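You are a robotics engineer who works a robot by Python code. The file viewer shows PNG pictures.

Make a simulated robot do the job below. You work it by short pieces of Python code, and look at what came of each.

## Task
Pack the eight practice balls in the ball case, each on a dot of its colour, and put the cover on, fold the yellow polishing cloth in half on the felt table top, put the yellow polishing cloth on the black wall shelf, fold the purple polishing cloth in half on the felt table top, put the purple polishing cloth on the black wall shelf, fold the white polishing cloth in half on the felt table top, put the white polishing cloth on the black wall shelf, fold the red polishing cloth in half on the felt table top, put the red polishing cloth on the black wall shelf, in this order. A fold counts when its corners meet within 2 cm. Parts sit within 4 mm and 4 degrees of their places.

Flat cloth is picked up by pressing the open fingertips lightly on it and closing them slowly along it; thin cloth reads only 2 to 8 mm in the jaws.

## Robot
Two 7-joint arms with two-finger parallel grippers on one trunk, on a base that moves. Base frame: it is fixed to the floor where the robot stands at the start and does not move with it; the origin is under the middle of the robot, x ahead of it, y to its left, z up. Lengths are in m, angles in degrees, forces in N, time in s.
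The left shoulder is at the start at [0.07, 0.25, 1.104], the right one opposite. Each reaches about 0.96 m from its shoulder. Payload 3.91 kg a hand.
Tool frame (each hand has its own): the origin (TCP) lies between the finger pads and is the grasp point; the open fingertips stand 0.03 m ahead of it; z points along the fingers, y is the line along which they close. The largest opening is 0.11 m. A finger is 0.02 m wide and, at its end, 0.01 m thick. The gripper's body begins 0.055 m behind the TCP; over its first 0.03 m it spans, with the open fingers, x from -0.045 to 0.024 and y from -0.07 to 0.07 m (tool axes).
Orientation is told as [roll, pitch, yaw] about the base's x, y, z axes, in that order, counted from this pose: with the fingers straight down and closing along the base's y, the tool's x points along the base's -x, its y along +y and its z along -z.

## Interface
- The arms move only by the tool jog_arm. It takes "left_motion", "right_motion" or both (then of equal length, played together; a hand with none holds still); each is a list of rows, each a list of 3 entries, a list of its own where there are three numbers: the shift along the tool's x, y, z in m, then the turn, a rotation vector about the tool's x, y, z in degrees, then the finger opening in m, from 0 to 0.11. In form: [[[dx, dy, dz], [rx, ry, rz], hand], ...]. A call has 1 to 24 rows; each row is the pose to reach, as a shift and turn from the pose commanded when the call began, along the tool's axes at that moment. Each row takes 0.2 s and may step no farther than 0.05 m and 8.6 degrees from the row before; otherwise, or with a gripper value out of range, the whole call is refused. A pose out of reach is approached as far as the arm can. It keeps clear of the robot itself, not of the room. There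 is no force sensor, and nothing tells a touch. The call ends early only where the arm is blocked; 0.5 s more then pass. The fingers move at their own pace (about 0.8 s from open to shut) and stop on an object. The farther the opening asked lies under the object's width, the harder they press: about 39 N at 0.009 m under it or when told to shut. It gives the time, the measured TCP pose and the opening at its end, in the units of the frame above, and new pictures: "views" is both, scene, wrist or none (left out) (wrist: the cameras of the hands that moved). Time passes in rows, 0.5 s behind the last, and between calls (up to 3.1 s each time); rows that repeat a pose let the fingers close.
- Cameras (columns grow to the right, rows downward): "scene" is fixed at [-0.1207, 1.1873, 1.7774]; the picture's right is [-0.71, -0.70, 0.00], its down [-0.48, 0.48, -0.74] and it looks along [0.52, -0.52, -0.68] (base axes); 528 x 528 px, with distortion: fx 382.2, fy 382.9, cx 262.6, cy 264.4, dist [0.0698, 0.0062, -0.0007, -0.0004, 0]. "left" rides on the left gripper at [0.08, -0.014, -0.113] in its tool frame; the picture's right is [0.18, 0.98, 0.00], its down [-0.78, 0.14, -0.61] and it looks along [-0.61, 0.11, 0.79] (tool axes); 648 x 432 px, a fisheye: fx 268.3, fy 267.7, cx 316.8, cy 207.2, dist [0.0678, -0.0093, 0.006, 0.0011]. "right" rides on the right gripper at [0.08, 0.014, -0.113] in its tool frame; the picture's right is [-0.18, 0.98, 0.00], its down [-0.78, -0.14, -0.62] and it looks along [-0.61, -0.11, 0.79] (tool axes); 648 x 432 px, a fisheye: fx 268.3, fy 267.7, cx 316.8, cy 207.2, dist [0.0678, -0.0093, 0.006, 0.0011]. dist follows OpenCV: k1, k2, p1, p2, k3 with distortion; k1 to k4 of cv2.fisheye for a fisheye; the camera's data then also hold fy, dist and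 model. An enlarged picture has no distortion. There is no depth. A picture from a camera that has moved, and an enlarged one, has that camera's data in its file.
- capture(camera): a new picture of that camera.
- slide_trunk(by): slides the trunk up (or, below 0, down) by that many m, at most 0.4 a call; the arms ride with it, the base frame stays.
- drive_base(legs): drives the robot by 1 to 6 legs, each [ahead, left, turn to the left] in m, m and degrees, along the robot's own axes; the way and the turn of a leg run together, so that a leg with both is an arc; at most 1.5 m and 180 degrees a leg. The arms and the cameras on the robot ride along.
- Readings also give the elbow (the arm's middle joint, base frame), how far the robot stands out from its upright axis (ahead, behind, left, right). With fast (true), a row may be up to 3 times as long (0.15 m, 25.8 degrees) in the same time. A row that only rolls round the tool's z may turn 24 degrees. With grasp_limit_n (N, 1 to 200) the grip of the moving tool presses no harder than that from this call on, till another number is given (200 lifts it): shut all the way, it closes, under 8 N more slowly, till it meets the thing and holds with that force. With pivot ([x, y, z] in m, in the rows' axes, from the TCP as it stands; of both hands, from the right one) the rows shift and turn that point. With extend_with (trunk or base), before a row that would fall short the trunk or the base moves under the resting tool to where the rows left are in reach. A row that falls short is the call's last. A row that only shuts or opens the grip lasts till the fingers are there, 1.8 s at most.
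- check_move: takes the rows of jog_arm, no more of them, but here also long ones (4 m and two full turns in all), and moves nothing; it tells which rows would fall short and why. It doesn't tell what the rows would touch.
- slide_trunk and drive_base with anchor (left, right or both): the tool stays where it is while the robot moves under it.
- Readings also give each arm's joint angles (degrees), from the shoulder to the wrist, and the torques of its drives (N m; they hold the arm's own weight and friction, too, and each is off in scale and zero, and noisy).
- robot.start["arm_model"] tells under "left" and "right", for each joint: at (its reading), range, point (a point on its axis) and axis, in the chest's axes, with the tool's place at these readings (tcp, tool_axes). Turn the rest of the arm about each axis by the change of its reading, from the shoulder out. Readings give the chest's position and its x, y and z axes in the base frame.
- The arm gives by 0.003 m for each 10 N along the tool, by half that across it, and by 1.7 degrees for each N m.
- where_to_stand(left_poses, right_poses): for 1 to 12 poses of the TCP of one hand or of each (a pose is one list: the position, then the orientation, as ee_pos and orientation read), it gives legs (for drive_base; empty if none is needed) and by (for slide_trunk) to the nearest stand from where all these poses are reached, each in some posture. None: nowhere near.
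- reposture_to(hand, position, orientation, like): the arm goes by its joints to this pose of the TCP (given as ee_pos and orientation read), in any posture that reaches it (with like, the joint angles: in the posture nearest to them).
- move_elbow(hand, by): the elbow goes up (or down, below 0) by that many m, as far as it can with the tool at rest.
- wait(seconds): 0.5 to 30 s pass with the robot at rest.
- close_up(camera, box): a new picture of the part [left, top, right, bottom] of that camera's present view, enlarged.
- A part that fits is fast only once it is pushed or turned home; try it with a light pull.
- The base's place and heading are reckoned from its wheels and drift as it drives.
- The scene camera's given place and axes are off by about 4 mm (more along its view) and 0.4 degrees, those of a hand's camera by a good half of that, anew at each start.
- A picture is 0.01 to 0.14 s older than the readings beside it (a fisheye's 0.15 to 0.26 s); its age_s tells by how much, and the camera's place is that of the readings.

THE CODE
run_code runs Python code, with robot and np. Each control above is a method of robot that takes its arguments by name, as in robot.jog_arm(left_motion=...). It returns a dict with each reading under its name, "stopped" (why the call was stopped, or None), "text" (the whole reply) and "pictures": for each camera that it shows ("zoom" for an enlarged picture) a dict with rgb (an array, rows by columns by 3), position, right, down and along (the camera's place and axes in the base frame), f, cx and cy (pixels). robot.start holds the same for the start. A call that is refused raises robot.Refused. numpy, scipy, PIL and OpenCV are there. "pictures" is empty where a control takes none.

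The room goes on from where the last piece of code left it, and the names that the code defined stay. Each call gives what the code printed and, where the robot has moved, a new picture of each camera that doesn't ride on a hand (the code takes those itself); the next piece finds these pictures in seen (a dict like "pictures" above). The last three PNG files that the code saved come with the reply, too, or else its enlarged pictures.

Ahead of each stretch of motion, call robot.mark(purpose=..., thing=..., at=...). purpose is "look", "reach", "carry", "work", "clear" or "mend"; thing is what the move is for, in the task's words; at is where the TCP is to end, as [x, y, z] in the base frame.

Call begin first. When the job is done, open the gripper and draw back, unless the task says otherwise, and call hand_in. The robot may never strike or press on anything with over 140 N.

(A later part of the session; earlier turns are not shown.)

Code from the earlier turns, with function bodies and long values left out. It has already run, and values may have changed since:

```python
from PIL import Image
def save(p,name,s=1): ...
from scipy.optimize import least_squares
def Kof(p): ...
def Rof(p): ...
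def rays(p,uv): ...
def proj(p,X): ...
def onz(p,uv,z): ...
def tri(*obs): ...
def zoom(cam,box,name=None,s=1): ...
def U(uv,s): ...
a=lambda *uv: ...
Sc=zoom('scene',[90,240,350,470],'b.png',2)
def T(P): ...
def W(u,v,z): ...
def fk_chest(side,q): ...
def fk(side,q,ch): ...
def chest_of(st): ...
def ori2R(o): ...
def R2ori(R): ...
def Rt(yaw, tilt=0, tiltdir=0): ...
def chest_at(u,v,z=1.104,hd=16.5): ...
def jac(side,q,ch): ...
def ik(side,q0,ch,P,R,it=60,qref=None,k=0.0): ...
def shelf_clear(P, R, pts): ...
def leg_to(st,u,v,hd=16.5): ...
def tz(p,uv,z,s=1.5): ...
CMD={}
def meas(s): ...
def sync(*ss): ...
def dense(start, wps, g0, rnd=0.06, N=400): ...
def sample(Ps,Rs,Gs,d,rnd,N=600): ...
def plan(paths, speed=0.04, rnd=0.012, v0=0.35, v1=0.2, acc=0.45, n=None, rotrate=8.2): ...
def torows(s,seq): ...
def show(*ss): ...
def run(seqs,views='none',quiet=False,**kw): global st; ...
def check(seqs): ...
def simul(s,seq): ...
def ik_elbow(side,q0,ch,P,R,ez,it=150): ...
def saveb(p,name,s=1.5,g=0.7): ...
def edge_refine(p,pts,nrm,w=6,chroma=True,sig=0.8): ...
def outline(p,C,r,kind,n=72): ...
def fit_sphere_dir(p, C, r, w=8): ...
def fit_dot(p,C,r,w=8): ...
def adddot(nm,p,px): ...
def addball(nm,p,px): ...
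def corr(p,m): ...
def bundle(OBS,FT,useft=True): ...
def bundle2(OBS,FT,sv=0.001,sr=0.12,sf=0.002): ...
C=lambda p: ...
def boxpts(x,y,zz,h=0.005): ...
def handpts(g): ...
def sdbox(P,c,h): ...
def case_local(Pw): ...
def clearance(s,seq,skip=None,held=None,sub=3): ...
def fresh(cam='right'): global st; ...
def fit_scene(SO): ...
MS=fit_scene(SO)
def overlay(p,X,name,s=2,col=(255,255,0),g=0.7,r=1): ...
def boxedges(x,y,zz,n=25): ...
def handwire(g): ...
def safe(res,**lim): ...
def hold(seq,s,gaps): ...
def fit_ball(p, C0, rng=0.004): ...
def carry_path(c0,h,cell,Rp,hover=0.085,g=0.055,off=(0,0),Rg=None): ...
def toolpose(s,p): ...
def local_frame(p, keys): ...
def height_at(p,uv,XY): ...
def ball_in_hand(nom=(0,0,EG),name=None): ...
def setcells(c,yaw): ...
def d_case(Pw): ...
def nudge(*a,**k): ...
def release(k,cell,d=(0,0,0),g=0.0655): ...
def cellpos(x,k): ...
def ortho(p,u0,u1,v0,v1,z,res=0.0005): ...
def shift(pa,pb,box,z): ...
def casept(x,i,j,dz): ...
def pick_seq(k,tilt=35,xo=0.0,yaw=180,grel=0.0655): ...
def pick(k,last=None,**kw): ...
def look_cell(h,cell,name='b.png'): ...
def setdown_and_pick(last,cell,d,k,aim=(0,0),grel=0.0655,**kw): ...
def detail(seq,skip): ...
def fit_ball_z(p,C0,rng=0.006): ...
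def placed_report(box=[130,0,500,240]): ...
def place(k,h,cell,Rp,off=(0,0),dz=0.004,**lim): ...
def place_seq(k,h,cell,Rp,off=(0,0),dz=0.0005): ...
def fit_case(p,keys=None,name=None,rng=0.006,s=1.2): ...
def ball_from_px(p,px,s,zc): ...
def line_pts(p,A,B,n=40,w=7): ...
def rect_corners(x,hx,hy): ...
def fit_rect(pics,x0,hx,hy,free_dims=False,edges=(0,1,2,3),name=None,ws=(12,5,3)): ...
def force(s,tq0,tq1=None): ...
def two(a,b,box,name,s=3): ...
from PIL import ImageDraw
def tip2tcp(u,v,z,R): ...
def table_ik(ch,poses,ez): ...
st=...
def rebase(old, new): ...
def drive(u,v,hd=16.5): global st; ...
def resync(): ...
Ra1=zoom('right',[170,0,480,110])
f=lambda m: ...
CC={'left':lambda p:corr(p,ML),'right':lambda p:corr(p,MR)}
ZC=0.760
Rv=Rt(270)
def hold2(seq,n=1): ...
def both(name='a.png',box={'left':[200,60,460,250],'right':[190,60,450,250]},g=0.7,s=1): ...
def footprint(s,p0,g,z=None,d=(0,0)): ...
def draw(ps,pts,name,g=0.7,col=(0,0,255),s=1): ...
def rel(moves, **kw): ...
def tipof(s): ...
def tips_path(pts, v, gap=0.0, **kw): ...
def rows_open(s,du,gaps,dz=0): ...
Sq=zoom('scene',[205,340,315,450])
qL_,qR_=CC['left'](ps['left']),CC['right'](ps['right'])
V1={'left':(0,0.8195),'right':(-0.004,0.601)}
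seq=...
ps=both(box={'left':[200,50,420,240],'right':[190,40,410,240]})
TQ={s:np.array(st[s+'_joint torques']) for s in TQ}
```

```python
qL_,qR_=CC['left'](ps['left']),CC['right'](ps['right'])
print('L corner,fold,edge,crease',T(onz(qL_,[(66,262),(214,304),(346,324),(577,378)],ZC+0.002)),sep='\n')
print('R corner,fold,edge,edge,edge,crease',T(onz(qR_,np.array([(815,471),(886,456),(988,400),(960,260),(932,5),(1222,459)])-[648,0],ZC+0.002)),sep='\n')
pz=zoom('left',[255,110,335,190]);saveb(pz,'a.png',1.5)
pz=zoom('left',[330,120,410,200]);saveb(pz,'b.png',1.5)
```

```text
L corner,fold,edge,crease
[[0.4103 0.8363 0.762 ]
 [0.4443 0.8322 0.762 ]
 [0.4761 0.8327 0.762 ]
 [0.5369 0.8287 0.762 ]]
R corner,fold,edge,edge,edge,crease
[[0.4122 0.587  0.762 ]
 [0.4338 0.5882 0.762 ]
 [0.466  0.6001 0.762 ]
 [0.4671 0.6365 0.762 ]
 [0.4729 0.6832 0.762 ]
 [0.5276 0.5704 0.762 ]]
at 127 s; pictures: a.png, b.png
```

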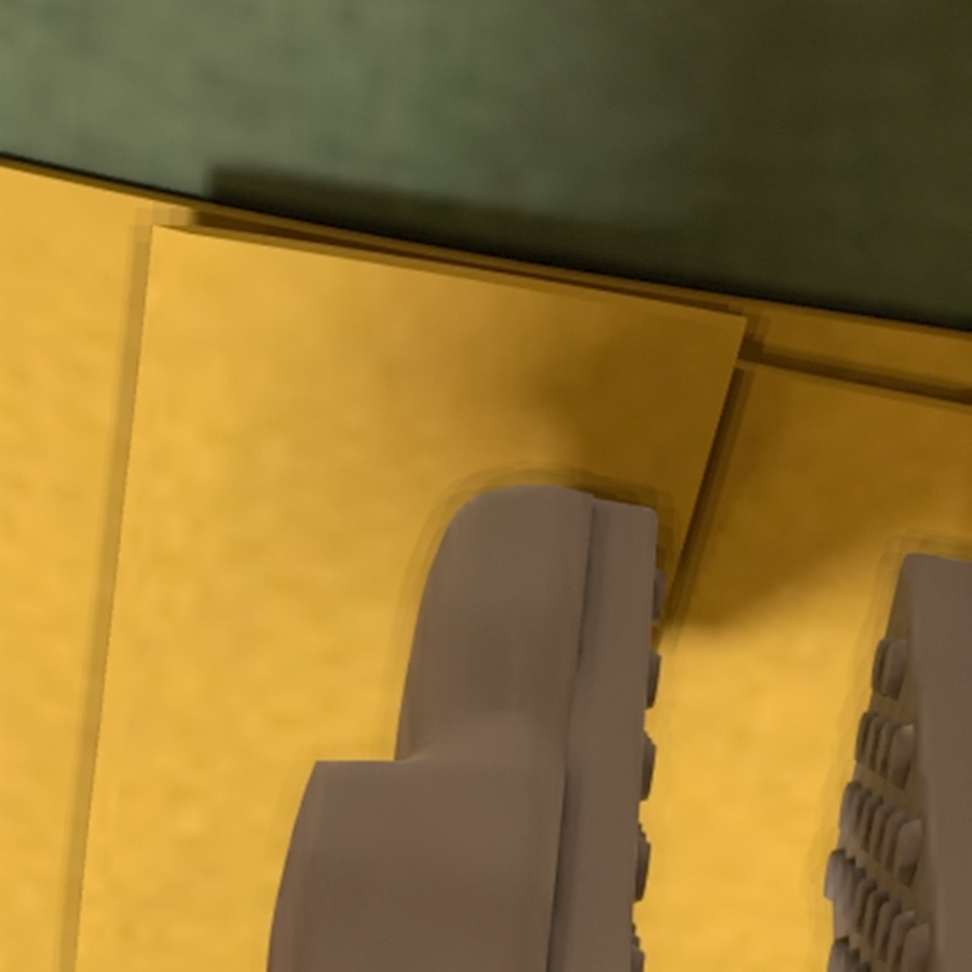

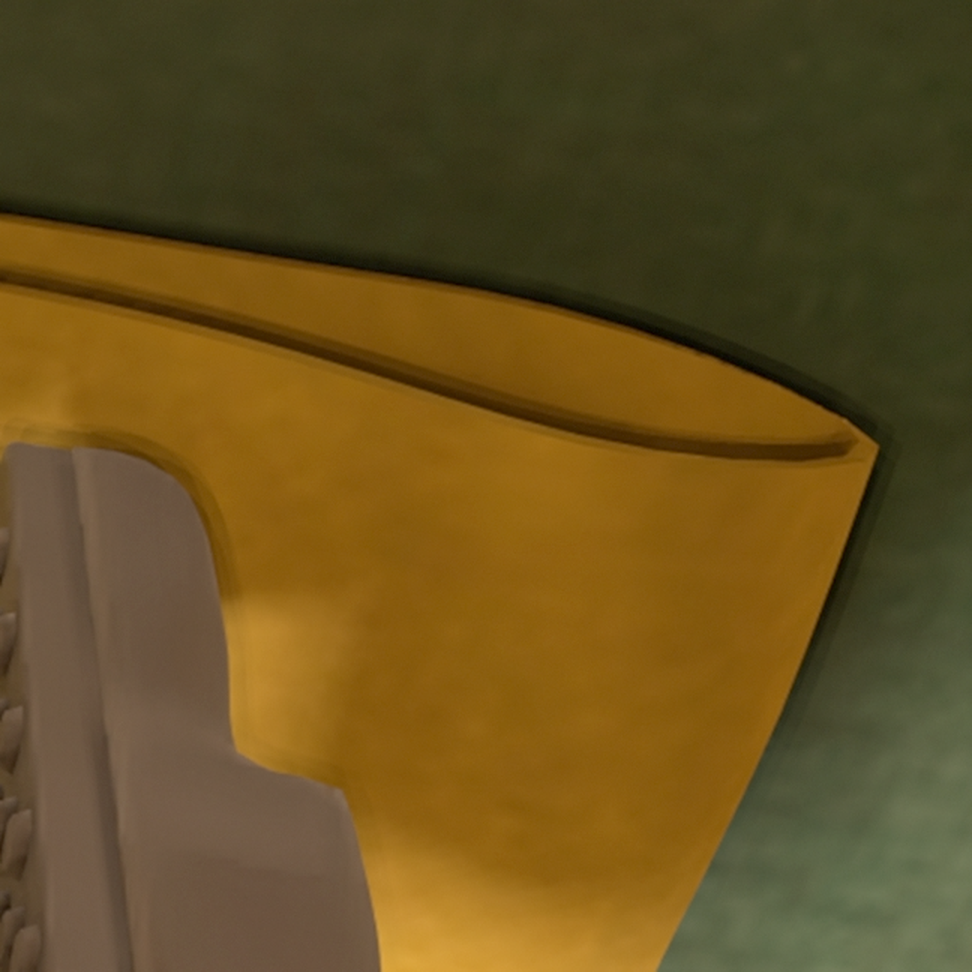

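```python
def orthoview(s,u0,u1,v0,v1,z,box=None,res=0.0005,grid=0.01,g=0.7):
    p=CC[s](zoom(s,box or [90,0,560,250]));A=ortho(p,u0,u1,v0,v1,z,res);A=(255*(A/255.)**g).astype(np.uint8)
    im=Image.fromarray(A);dr=ImageDraw.Draw(im)
    for u in np.arange(np.ceil(u0/0.02)*0.02,u1,0.02): y=(u1-u)/res;dr.line([(0,y),(8,y)],fill='white');dr.text((10,y-5),f'{u:.2f}',fill='white')
    for v in np.arange(np.ceil(v0/0.02)*0.02,v1,0.02): x=(v1-v)/res;dr.line([(x,0),(x,8)],fill='white');dr.text((x-10,10),f'{v:.2f}',fill='white')
    for u in np.arange(np.ceil(u0/0.02)*0.02,u1,0.02):
        for v in np.arange(np.ceil(v0/0.02)*0.02,v1,0.02): dr.point([((v1-v)/res,(u1-u)/res)],fill='cyan')
    return np.array(im)
A=orthoview('left',0.39,0.57,0.72,0.86,ZC+0.003,res=0.0003);B=orthoview('right',0.39,0.57,0.55,0.74,ZC+0.003,res=0.0003)
Image.fromarray(np.concatenate([A,B],1)).save('a.png')
Sq=zoom('scene',[240,335,310,405]);saveb(Sq,'b.png',1.6)
```

```text
at 127 s; pictures: a.png, b.png
```

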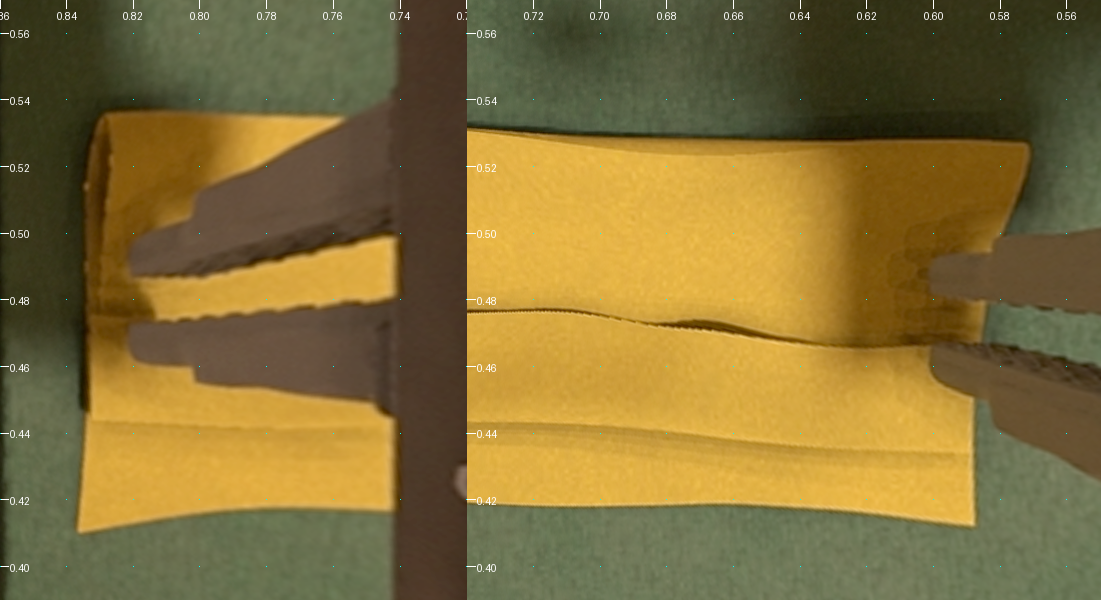

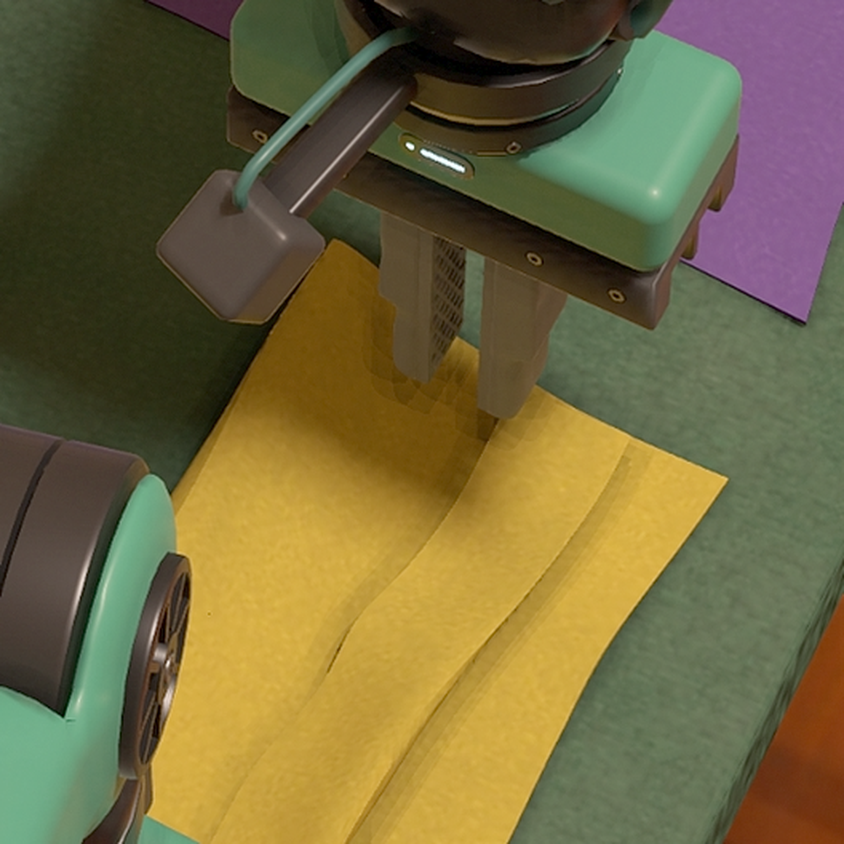

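```python
SO=[(Sq,U((728,479),1.6),onz(qR_,[(815-648,471)],ZC)[0]),(Sq,U((805,324),1.6),W(0.4098,0.5315,ZC))]
Sw=zoom('scene',[90,240,350,470])
cr=CC['right'](Ra1)
pts={'pur_nl':onz(cr,U((169,669),1.5),ZC)[0],'pur_fl':onz(cr,U((732,578),1.5),ZC)[0],'red_nl':onz(cr,U((853,536),1.5),ZC)[0],'wh_nr':onz(cr,U((872,375),1.5),ZC)[0]}
print({k:T(v)[0] for k,v in pts.items()})
SO=[(Sq,U((728,479),1.6),onz(qR_,[(815-648,471)],ZC)[0]),(Sq,U((805,324),1.6),pts['pur_nl']),(Sc,U((596,430),2),pts['pur_fl']),(Sc,U((541,413),2),pts['red_nl']),(Sc,U((510,460),2),pts['wh_nr'])]
def fit_scene2(SO,M0):
    f=lambda m:np.concatenate([(proj(corr(p,M0+m),X)[0]-uv)/p['f']/0.001 for p,uv,X in SO]+[m[:3]/0.01,m[3:]/np.radians(0.3)])
    s=least_squares(f,np.zeros(6),x_scale=0.001);print(s.x[:3]*1000,np.degrees(s.x[3:]),s.fun.round(1));return M0+s.x
MS2=fit_scene2(SO,MS);qs=corr(Sq,MS2)
for nm,a_,b_ in(('crease end',(331,240),(1222,459)),('hem fold',(629,436),(886,456))):
    X,e=tri((qs,U(a_,1.6)),(qR_,(b_[0]-648,b_[1])));print(nm,T(X),e)
pz=zoom('right',[330,120,430,220]);saveb(pz,'a.png',1.3)
```

```text
{'pur_nl': array([0.4112, 0.5356, 0.76  ]), 'pur_fl': array([0.662 , 0.5308, 0.76  ]), 'red_nl': array([0.7093, 0.5382, 0.76  ]), 'wh_nr': array([0.705 , 0.5887, 0.76  ])}
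[-1.0506  1.0456  2.8227] [0.0595 0.0733 0.2315] [-0.4 -0.2  0.6 -0.4 -0.5 -0.4 -0.2  0.5  0.5  0.5 -0.1  0.1  0.3  0.2  0.2  0.8]
crease end [[0.5234 0.5823 0.7797]] [0.0003, 0.0003]
hem fold [[0.4357 0.5911 0.7675]] [0.0002, 0.0002]
at 127 s; pictures: a.png
```

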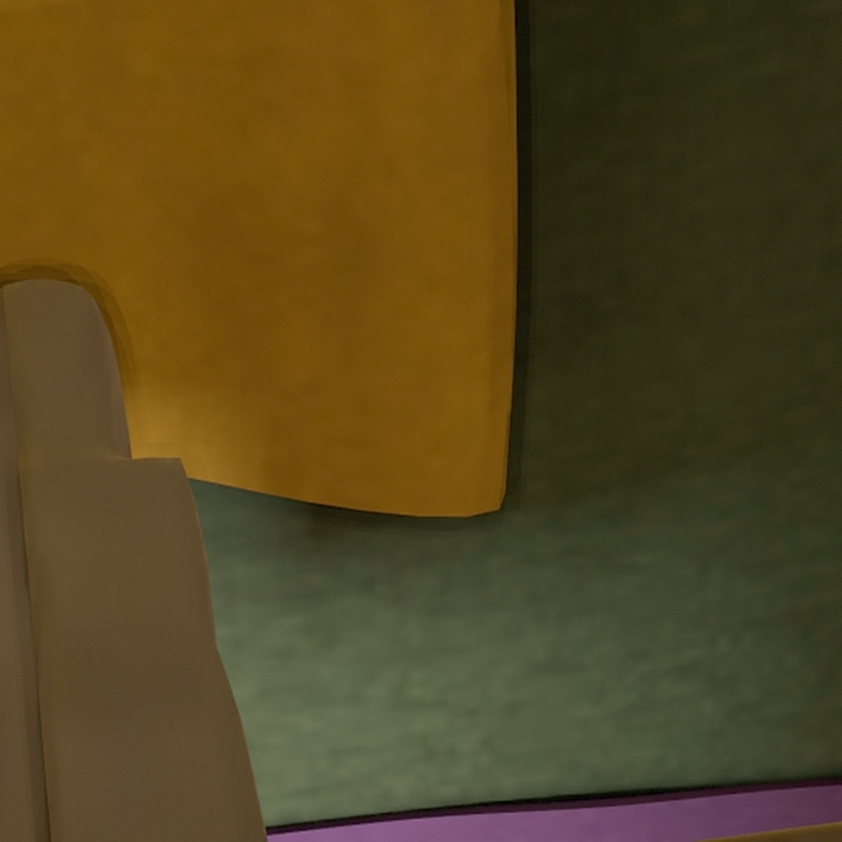

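```python
G1=0.036;zp=0.7615
def tp(u,v,z,tl=0): R=Rt(270,tl);return tip2tcp(u,v,z,R),R
paths={'left':[tp(0.497,0.814,0.784)+(G1,),tp(0.505,0.812,0.771)+(G1,),tp(0.506,0.812,zp)+(G1,)],
       'right':[tp(0.491,0.598,0.786)+(G1,),tp(0.5035,0.597,0.772)+(G1,),tp(0.507,0.597,zp)+(G1,)]}
seq=plan(paths,speed=0.01,rnd=0.003,v0=0.7,v1=0.3);check(seq)
robot.mark(purpose='mend',thing='yellow polishing cloth',at=paths['right'][-1][0].tolist())
run(hold2(seq))
for s in TQ: force(s,TQ[s])
ps=both(box={'left':[200,50,420,240],'right':[190,40,410,240]})
```

```text
6 rows: every row is in reach
left t 128.6 uvz [0.5061 0.8111 0.7936] err mm [ 0.1 -0.9  2.1] deg 0.37 gap 0.035 q [63.3, 29.0, -97.8, 96.7, 63.3, -73.0, -17.8] elbow [0.381 1.143 1.098] chest z 1.2639
right t 128.6 uvz [0.5067 0.5974 0.792 ] err mm [-0.3  0.4  0.5] deg 0.22 gap 0.036 q [79.8, 27.3, -120.8, 98.5, -106.8, 56.8, -10.4] elbow [0.428 0.299 1.192] chest z 1.2639
left dtq [ 0.78 -0.42 -0.03 -0.36  0.04  0.13 -0.06] F(uvz) [-1.2  0.7  0.3]
right dtq [-0.56 -0.86  0.14 -1.51 -0.13 -0.27 -0.03] F(uvz) [-3.5 -2.6  5.1]
at 129 s; pictures: scene, a.png
```

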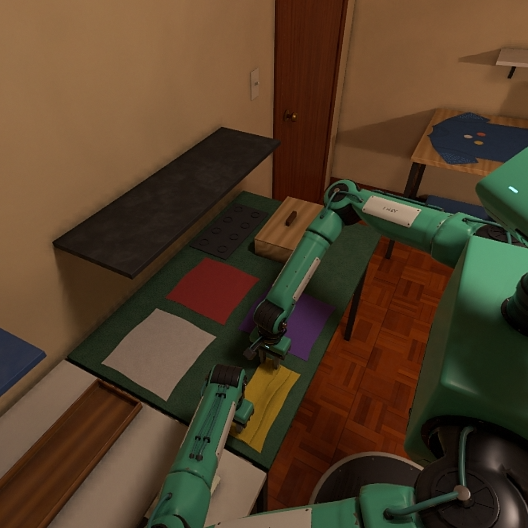

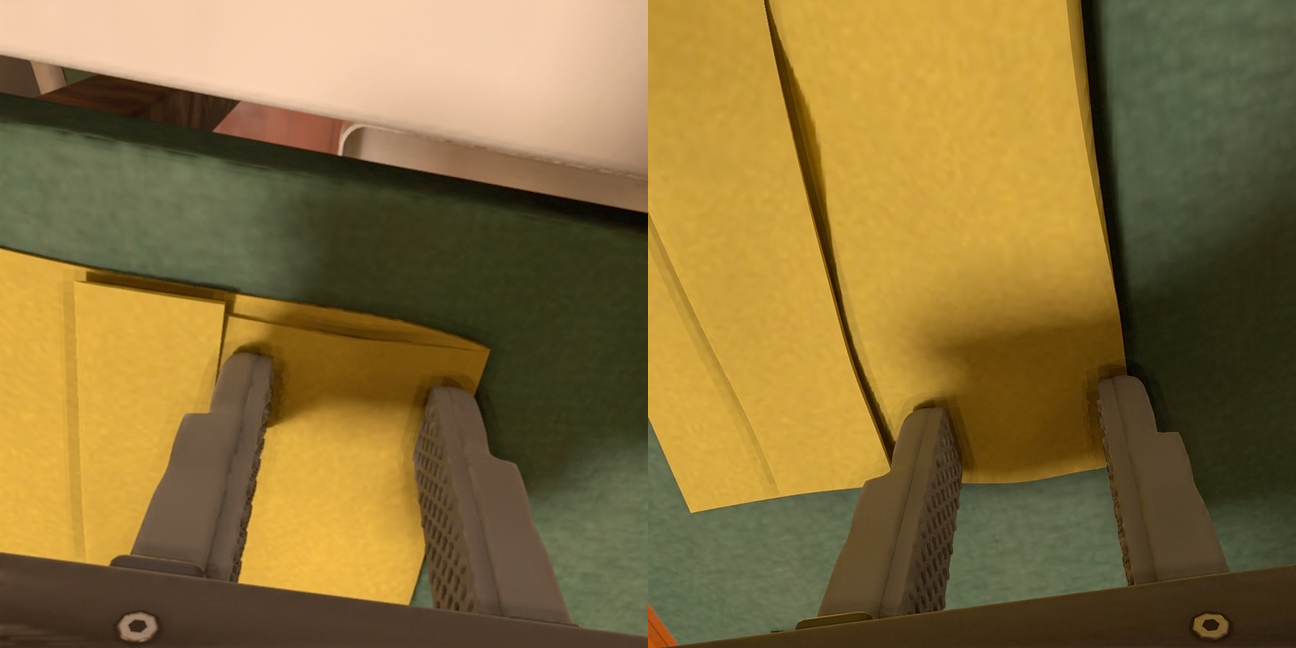

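```python
qL_,qR_=CC['left'](ps['left']),CC['right'](ps['right'])
print('L fold,edge,crease',T(onz(qL_,[(76,281),(226,303),(490,350),(476,392)],ZC+0.003)),sep='\n')
print('R corner,fold,edge,crease,crease',T(onz(qR_,np.array([(691,513),(776,490),(889,470),(1126,372),(1100,200)])-[648,0],ZC+0.003)),sep='\n')
for s in ps: print(T(toolpose(s,ps[s])[0]))
pz=both('b.png',box={'left':[270,110,380,220],'right':[260,100,370,210]})
```

```text
L fold,edge,crease
[[0.4463 0.8313 0.763 ]
 [0.4772 0.8321 0.763 ]
 [0.5353 0.8316 0.763 ]
 [0.5352 0.8211 0.763 ]]
R corner,fold,edge,crease,crease
[[0.4151 0.5896 0.763 ]
 [0.4405 0.5925 0.763 ]
 [0.4713 0.5932 0.763 ]
 [0.5331 0.6092 0.763 ]
 [0.5312 0.6463 0.763 ]]
[[0.5068 0.8115 0.7931]]
[[0.508  0.5981 0.7928]]
at 129 s; pictures: b.png
```

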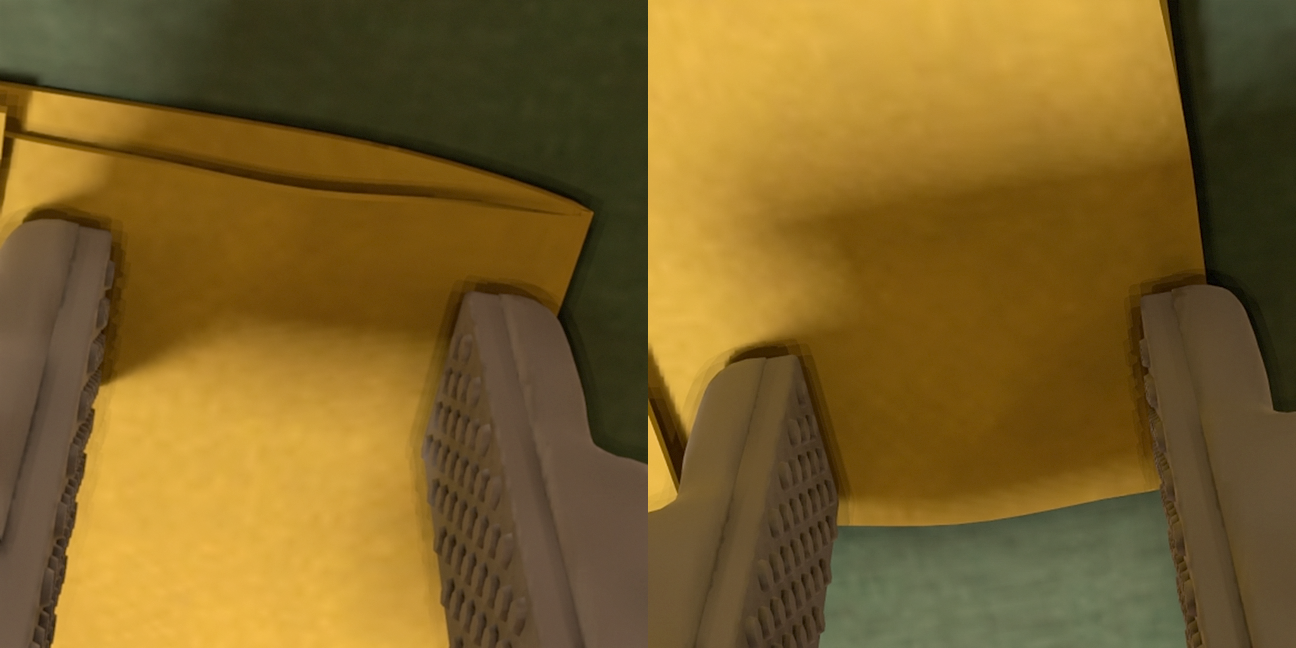

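```python
gs=[0.036,0.032,0.028,0.024,0.020,0.016,0.012,0.008,0.0,0.0]
rel({s:[((-(G1-max(g,0.005))/2,0,dz),g) for g in gs] for s,dz in(('left',-0.0012),('right',-0.0016))})
for s in TQ: force(s,TQ[s])
ps=both(box={'left':[200,50,420,240],'right':[190,40,410,240]})
pz=both('b.png',box={'left':[270,110,380,220],'right':[260,100,370,210]})
```

```text
left t 130.6 uvz [0.4922 0.8107 0.7931] err mm [ 1.7 -1.3  2.8] deg 0.22 gap 0.0025 q [63.5, 29.6, -99.0, 99.2, 62.3, -72.8, -15.1] elbow [0.379 1.147 1.102] chest z 1.263
right t 130.6 uvz [0.4928 0.5983 0.7925] err mm [1.3 1.3 2.6] deg 0.49 gap 0.0 q [80.6, 27.3, -122.2, 101.1, -108.6, 56.8, -7.2] elbow [0.431 0.298 1.197] chest z 1.263
left dtq [-2.86  0.88 -2.32  0.33  0.64 -0.26  0.05] F(uvz) [ 3.6 -1.8  2.7]
right dtq [-4.28 -1.38 -2.73  0.67  0.61 -0.02  0.04] F(uvz) [ 2.5 -1.7  7.9]
at 131 s; pictures: scene, a.png, b.png
```

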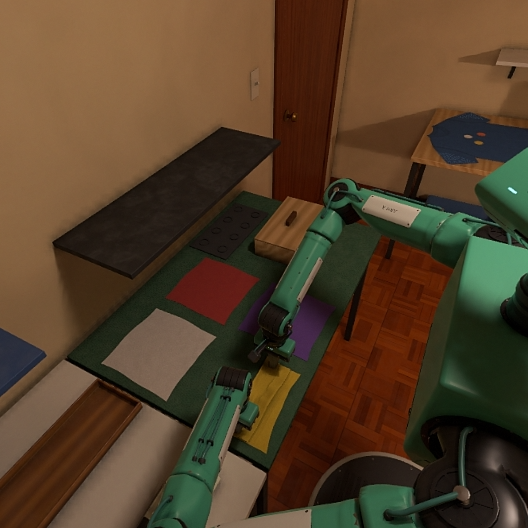

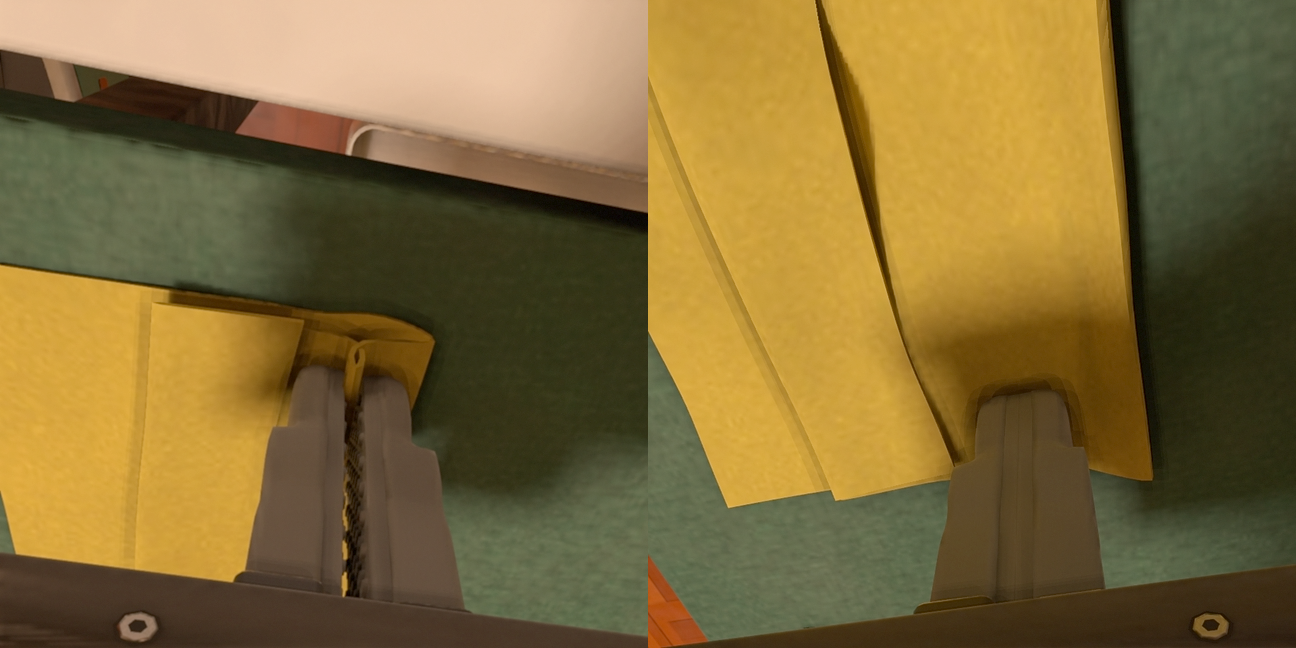

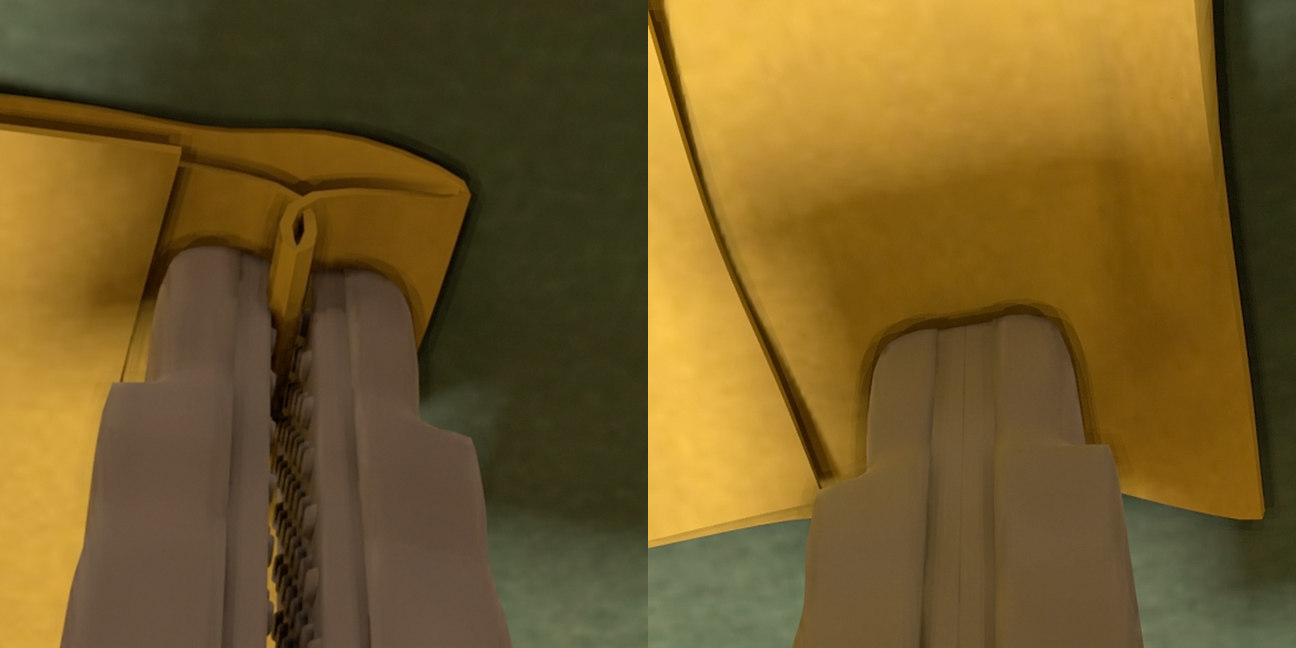

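```python
A=orthoview('left',0.37,0.55,0.72,0.86,ZC+0.002,res=0.0003);B=orthoview('right',0.37,0.55,0.55,0.74,ZC+0.002,res=0.0003)
Image.fromarray(np.concatenate([A,B],1)).save('a.png')
Sq=zoom('scene',[215,345,325,455]);saveb(Sq,'b.png',1.6)
pz=zoom('left',[300,125,360,185]);saveb(pz,'c.png',1.5,0.6)
```

```text
at 131 s; pictures: a.png, b.png, c.png
```

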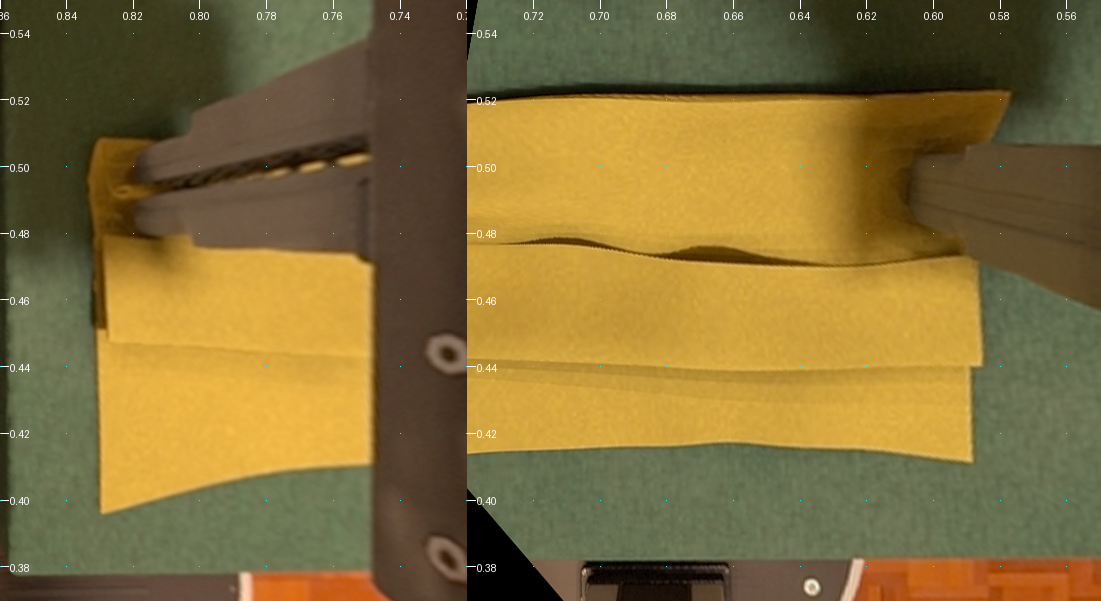

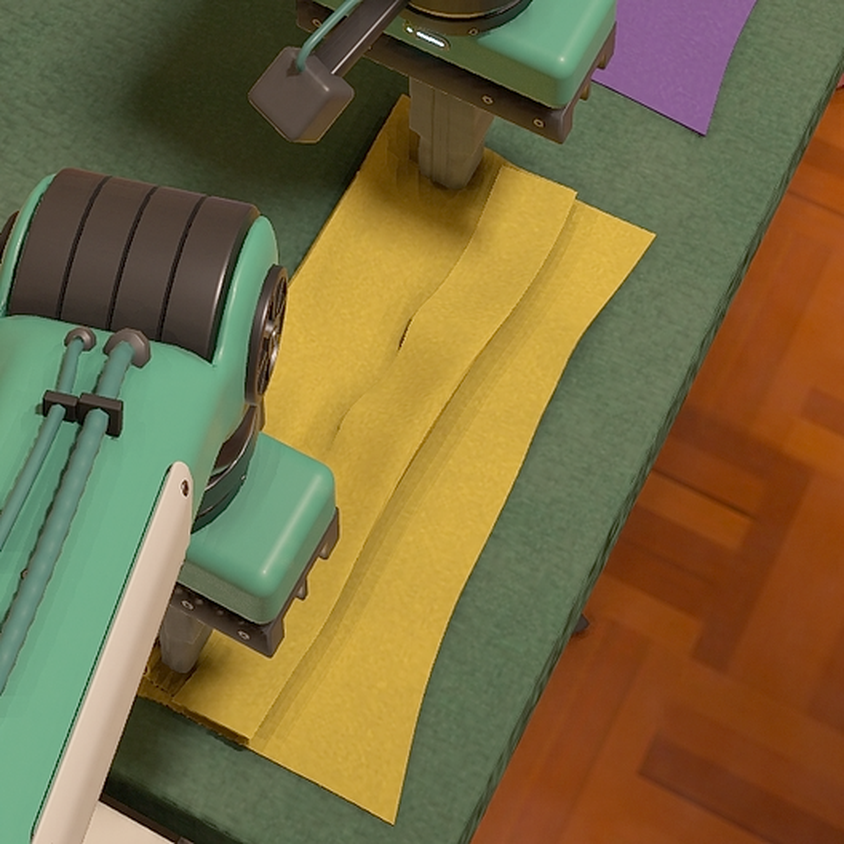

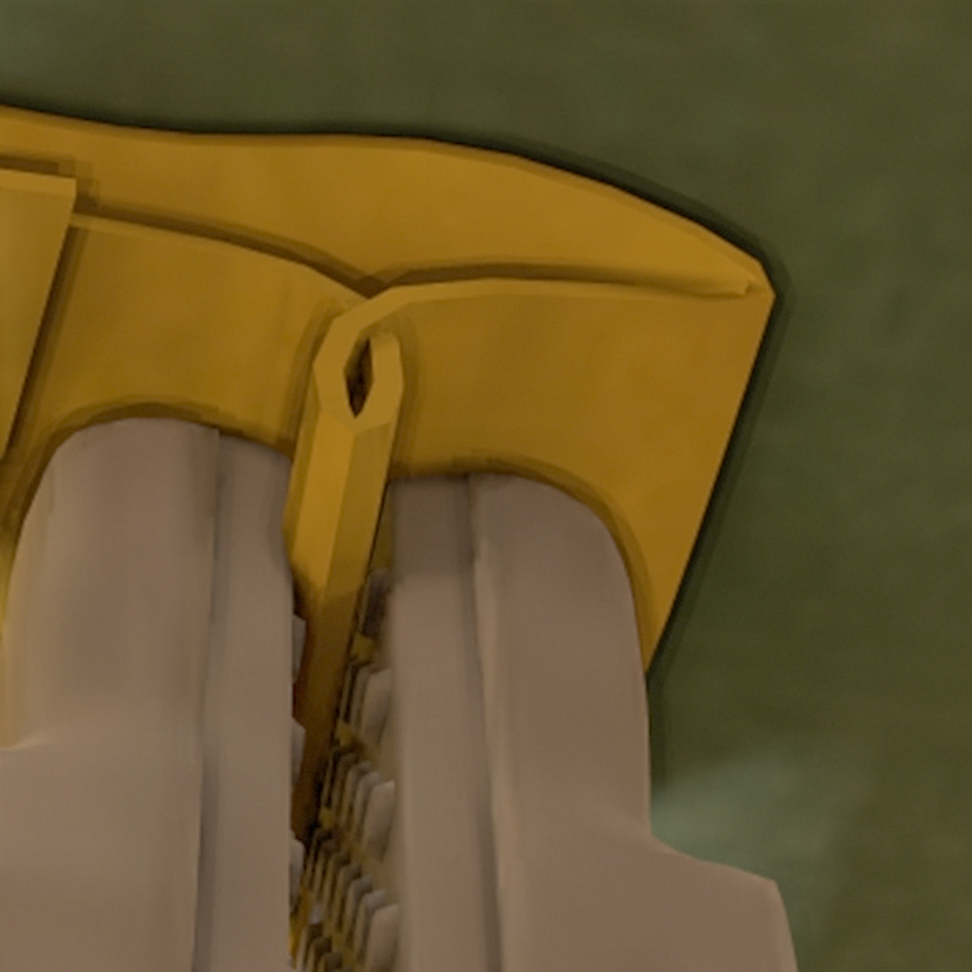

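```python
import inspect
show('left','right')
pl=robot.capture(camera='left')['pictures']['left']; pr=robot.capture(camera='right')['pictures']['right']; ps=robot.capture(camera='scene')['pictures']['scene']
from PIL import Image
Image.fromarray(np.hstack([pl['rgb'],pr['rgb']])).save('a.png')
Image.fromarray(ps['rgb']).resize((1056,1056)).save('b.png')
```

```text
left t 130.6 uvz [0.4922 0.8107 0.7931] err mm [ 1.7 -1.3  2.8] deg 0.22 gap 0.0025 q [63.5, 29.6, -99.0, 99.2, 62.3, -72.8, -15.1] elbow [0.379 1.147 1.102] chest z 1.263
right t 130.6 uvz [0.4928 0.5983 0.7925] err mm [1.3 1.3 2.6] deg 0.49 gap 0.0 q [80.6, 27.3, -122.2, 101.1, -108.6, 56.8, -7.2] elbow [0.431 0.298 1.197] chest z 1.263
at 131 s; pictures: a.png, b.png
```

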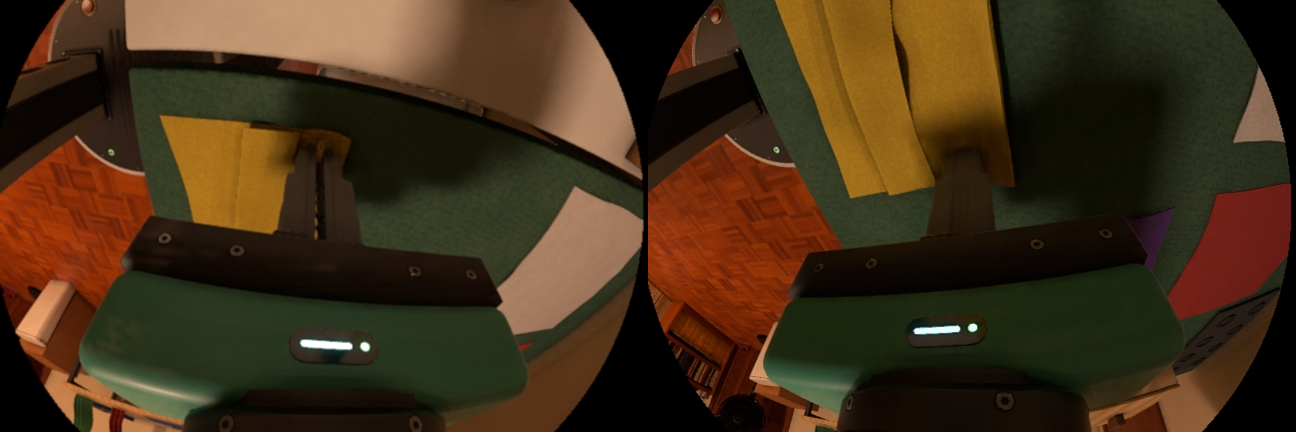

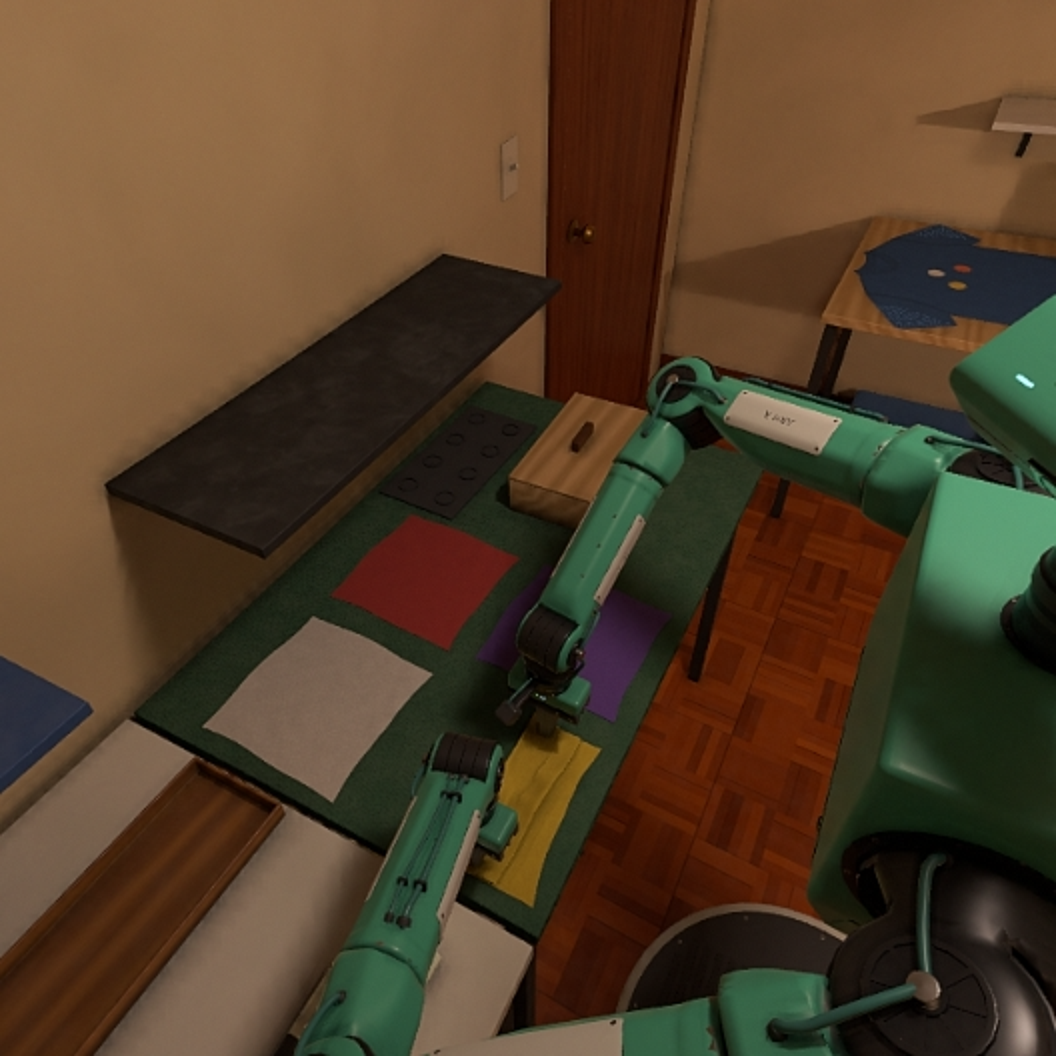

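```python
ps=both('a.png',box={'left':[150,70,410,243],'right':[170,60,430,233]},g=0.6)
print(ps['left']['rgb'].shape)
p=zoom('right',[100,0,420,213]);saveb(p,'b.png',2,0.6)
p=zoom('scene',[225,345,315,460]);saveb(p,'c.png',1.5,0.6)
```

```text
(648, 648, 3)
at 131 s; pictures: a.png, b.png, c.png
```

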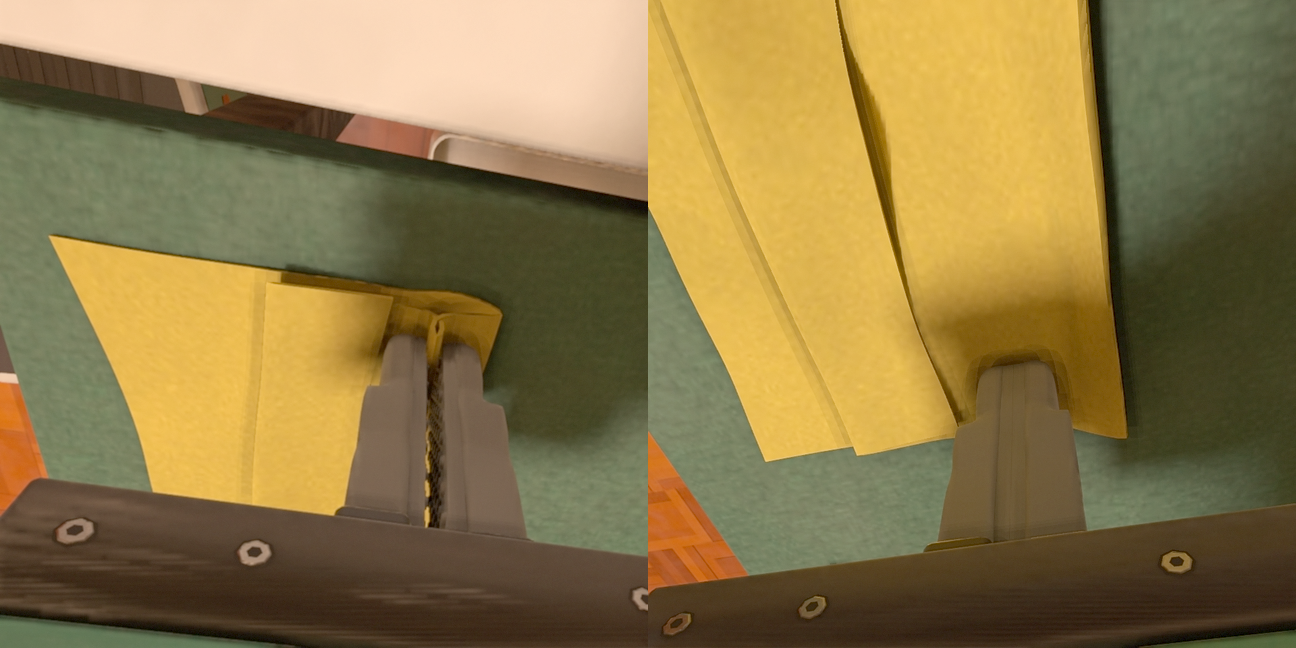

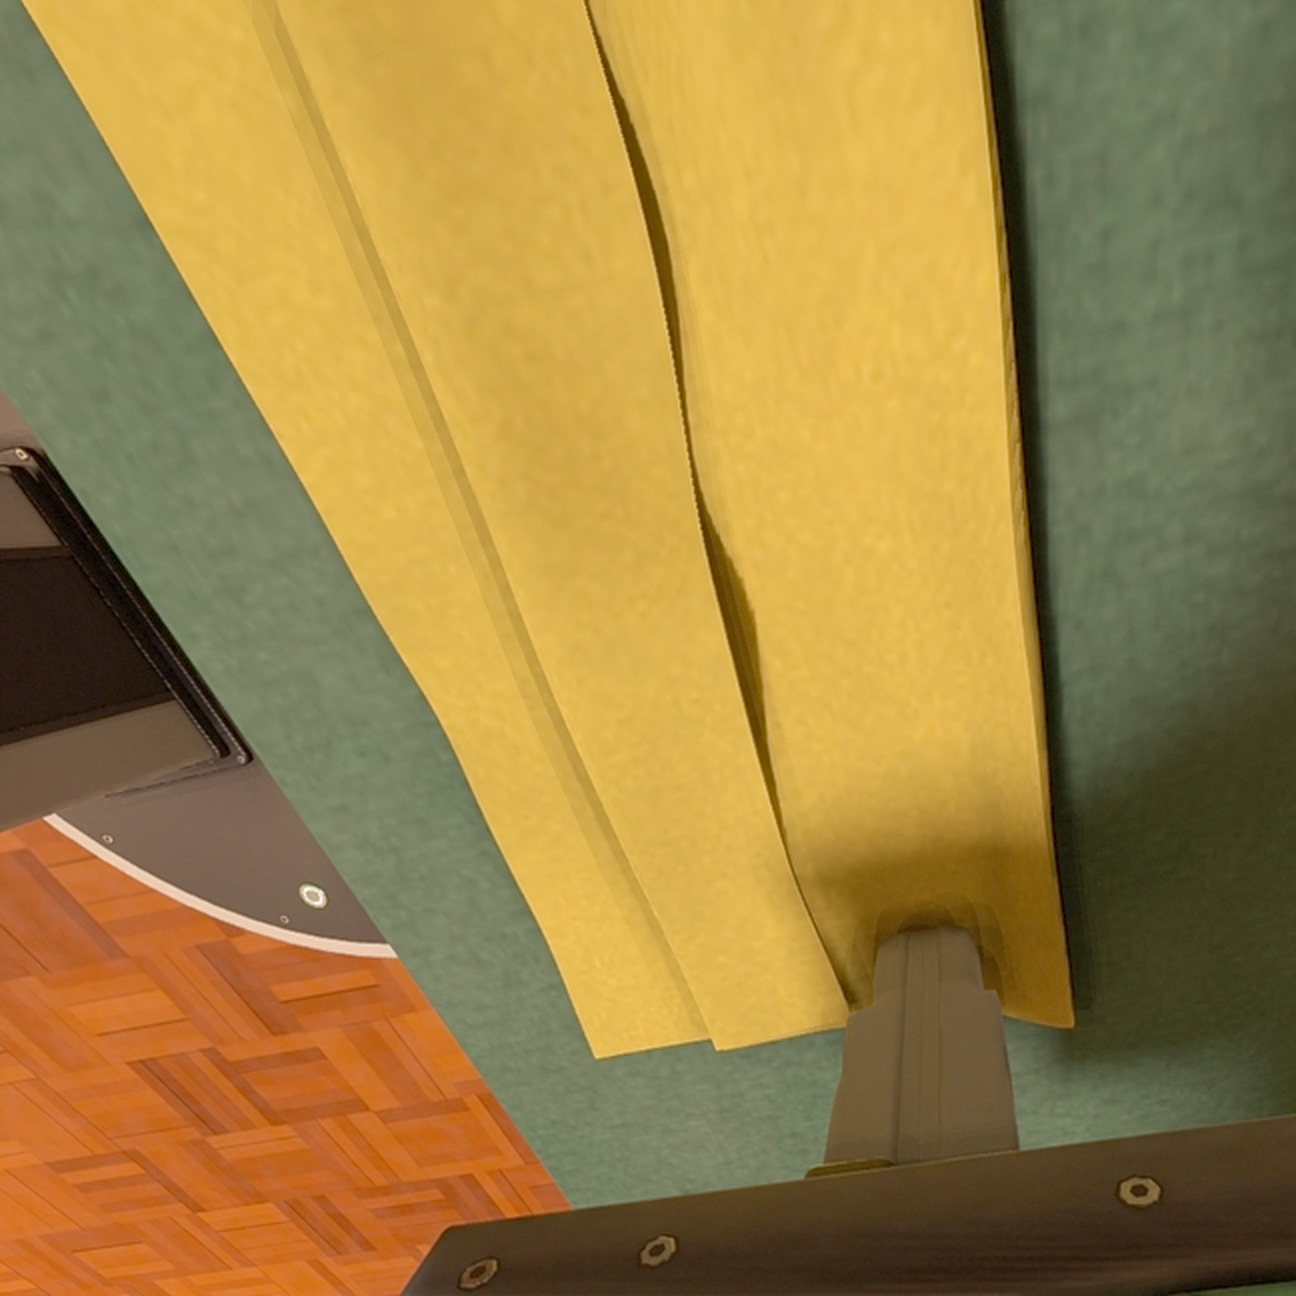

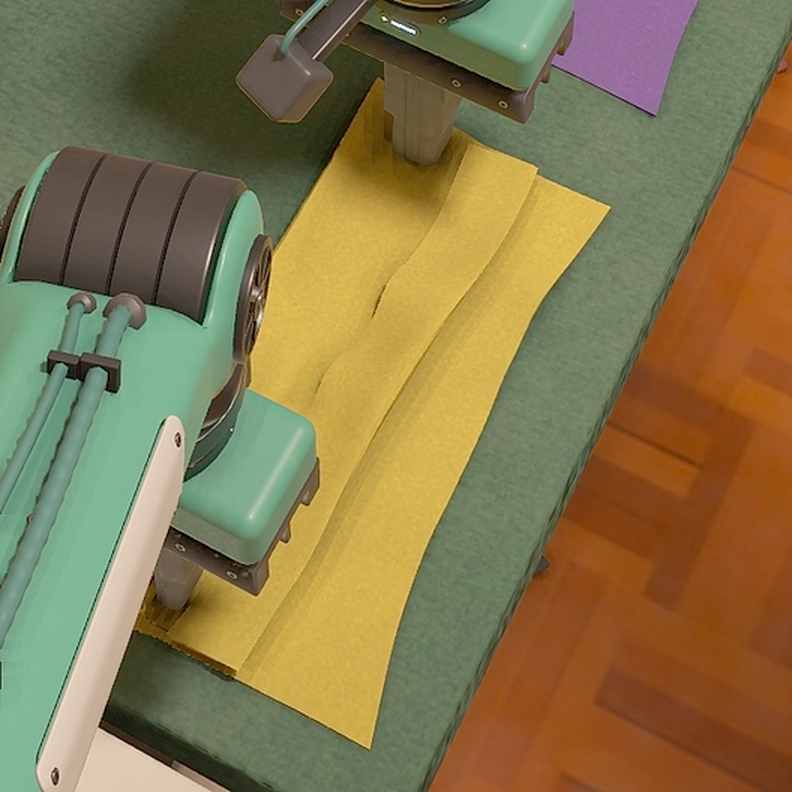

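```python
pS=zoom('scene',[260,350,300,390]);saveb(pS,'a.png',2,0.6)
pR=zoom('right',[190,130,390,230]);saveb(pR,'b.png',2,0.6)
pL=zoom('left',[270,100,370,190]);saveb(pL,'c.png',2,0.5)
print(pS['rgb'].shape,pR['rgb'].shape,pL['rgb'].shape)
```

```text
(528, 528, 3) (648, 648, 3) (648, 648, 3)
at 131 s; pictures: a.png, b.png, c.png
```

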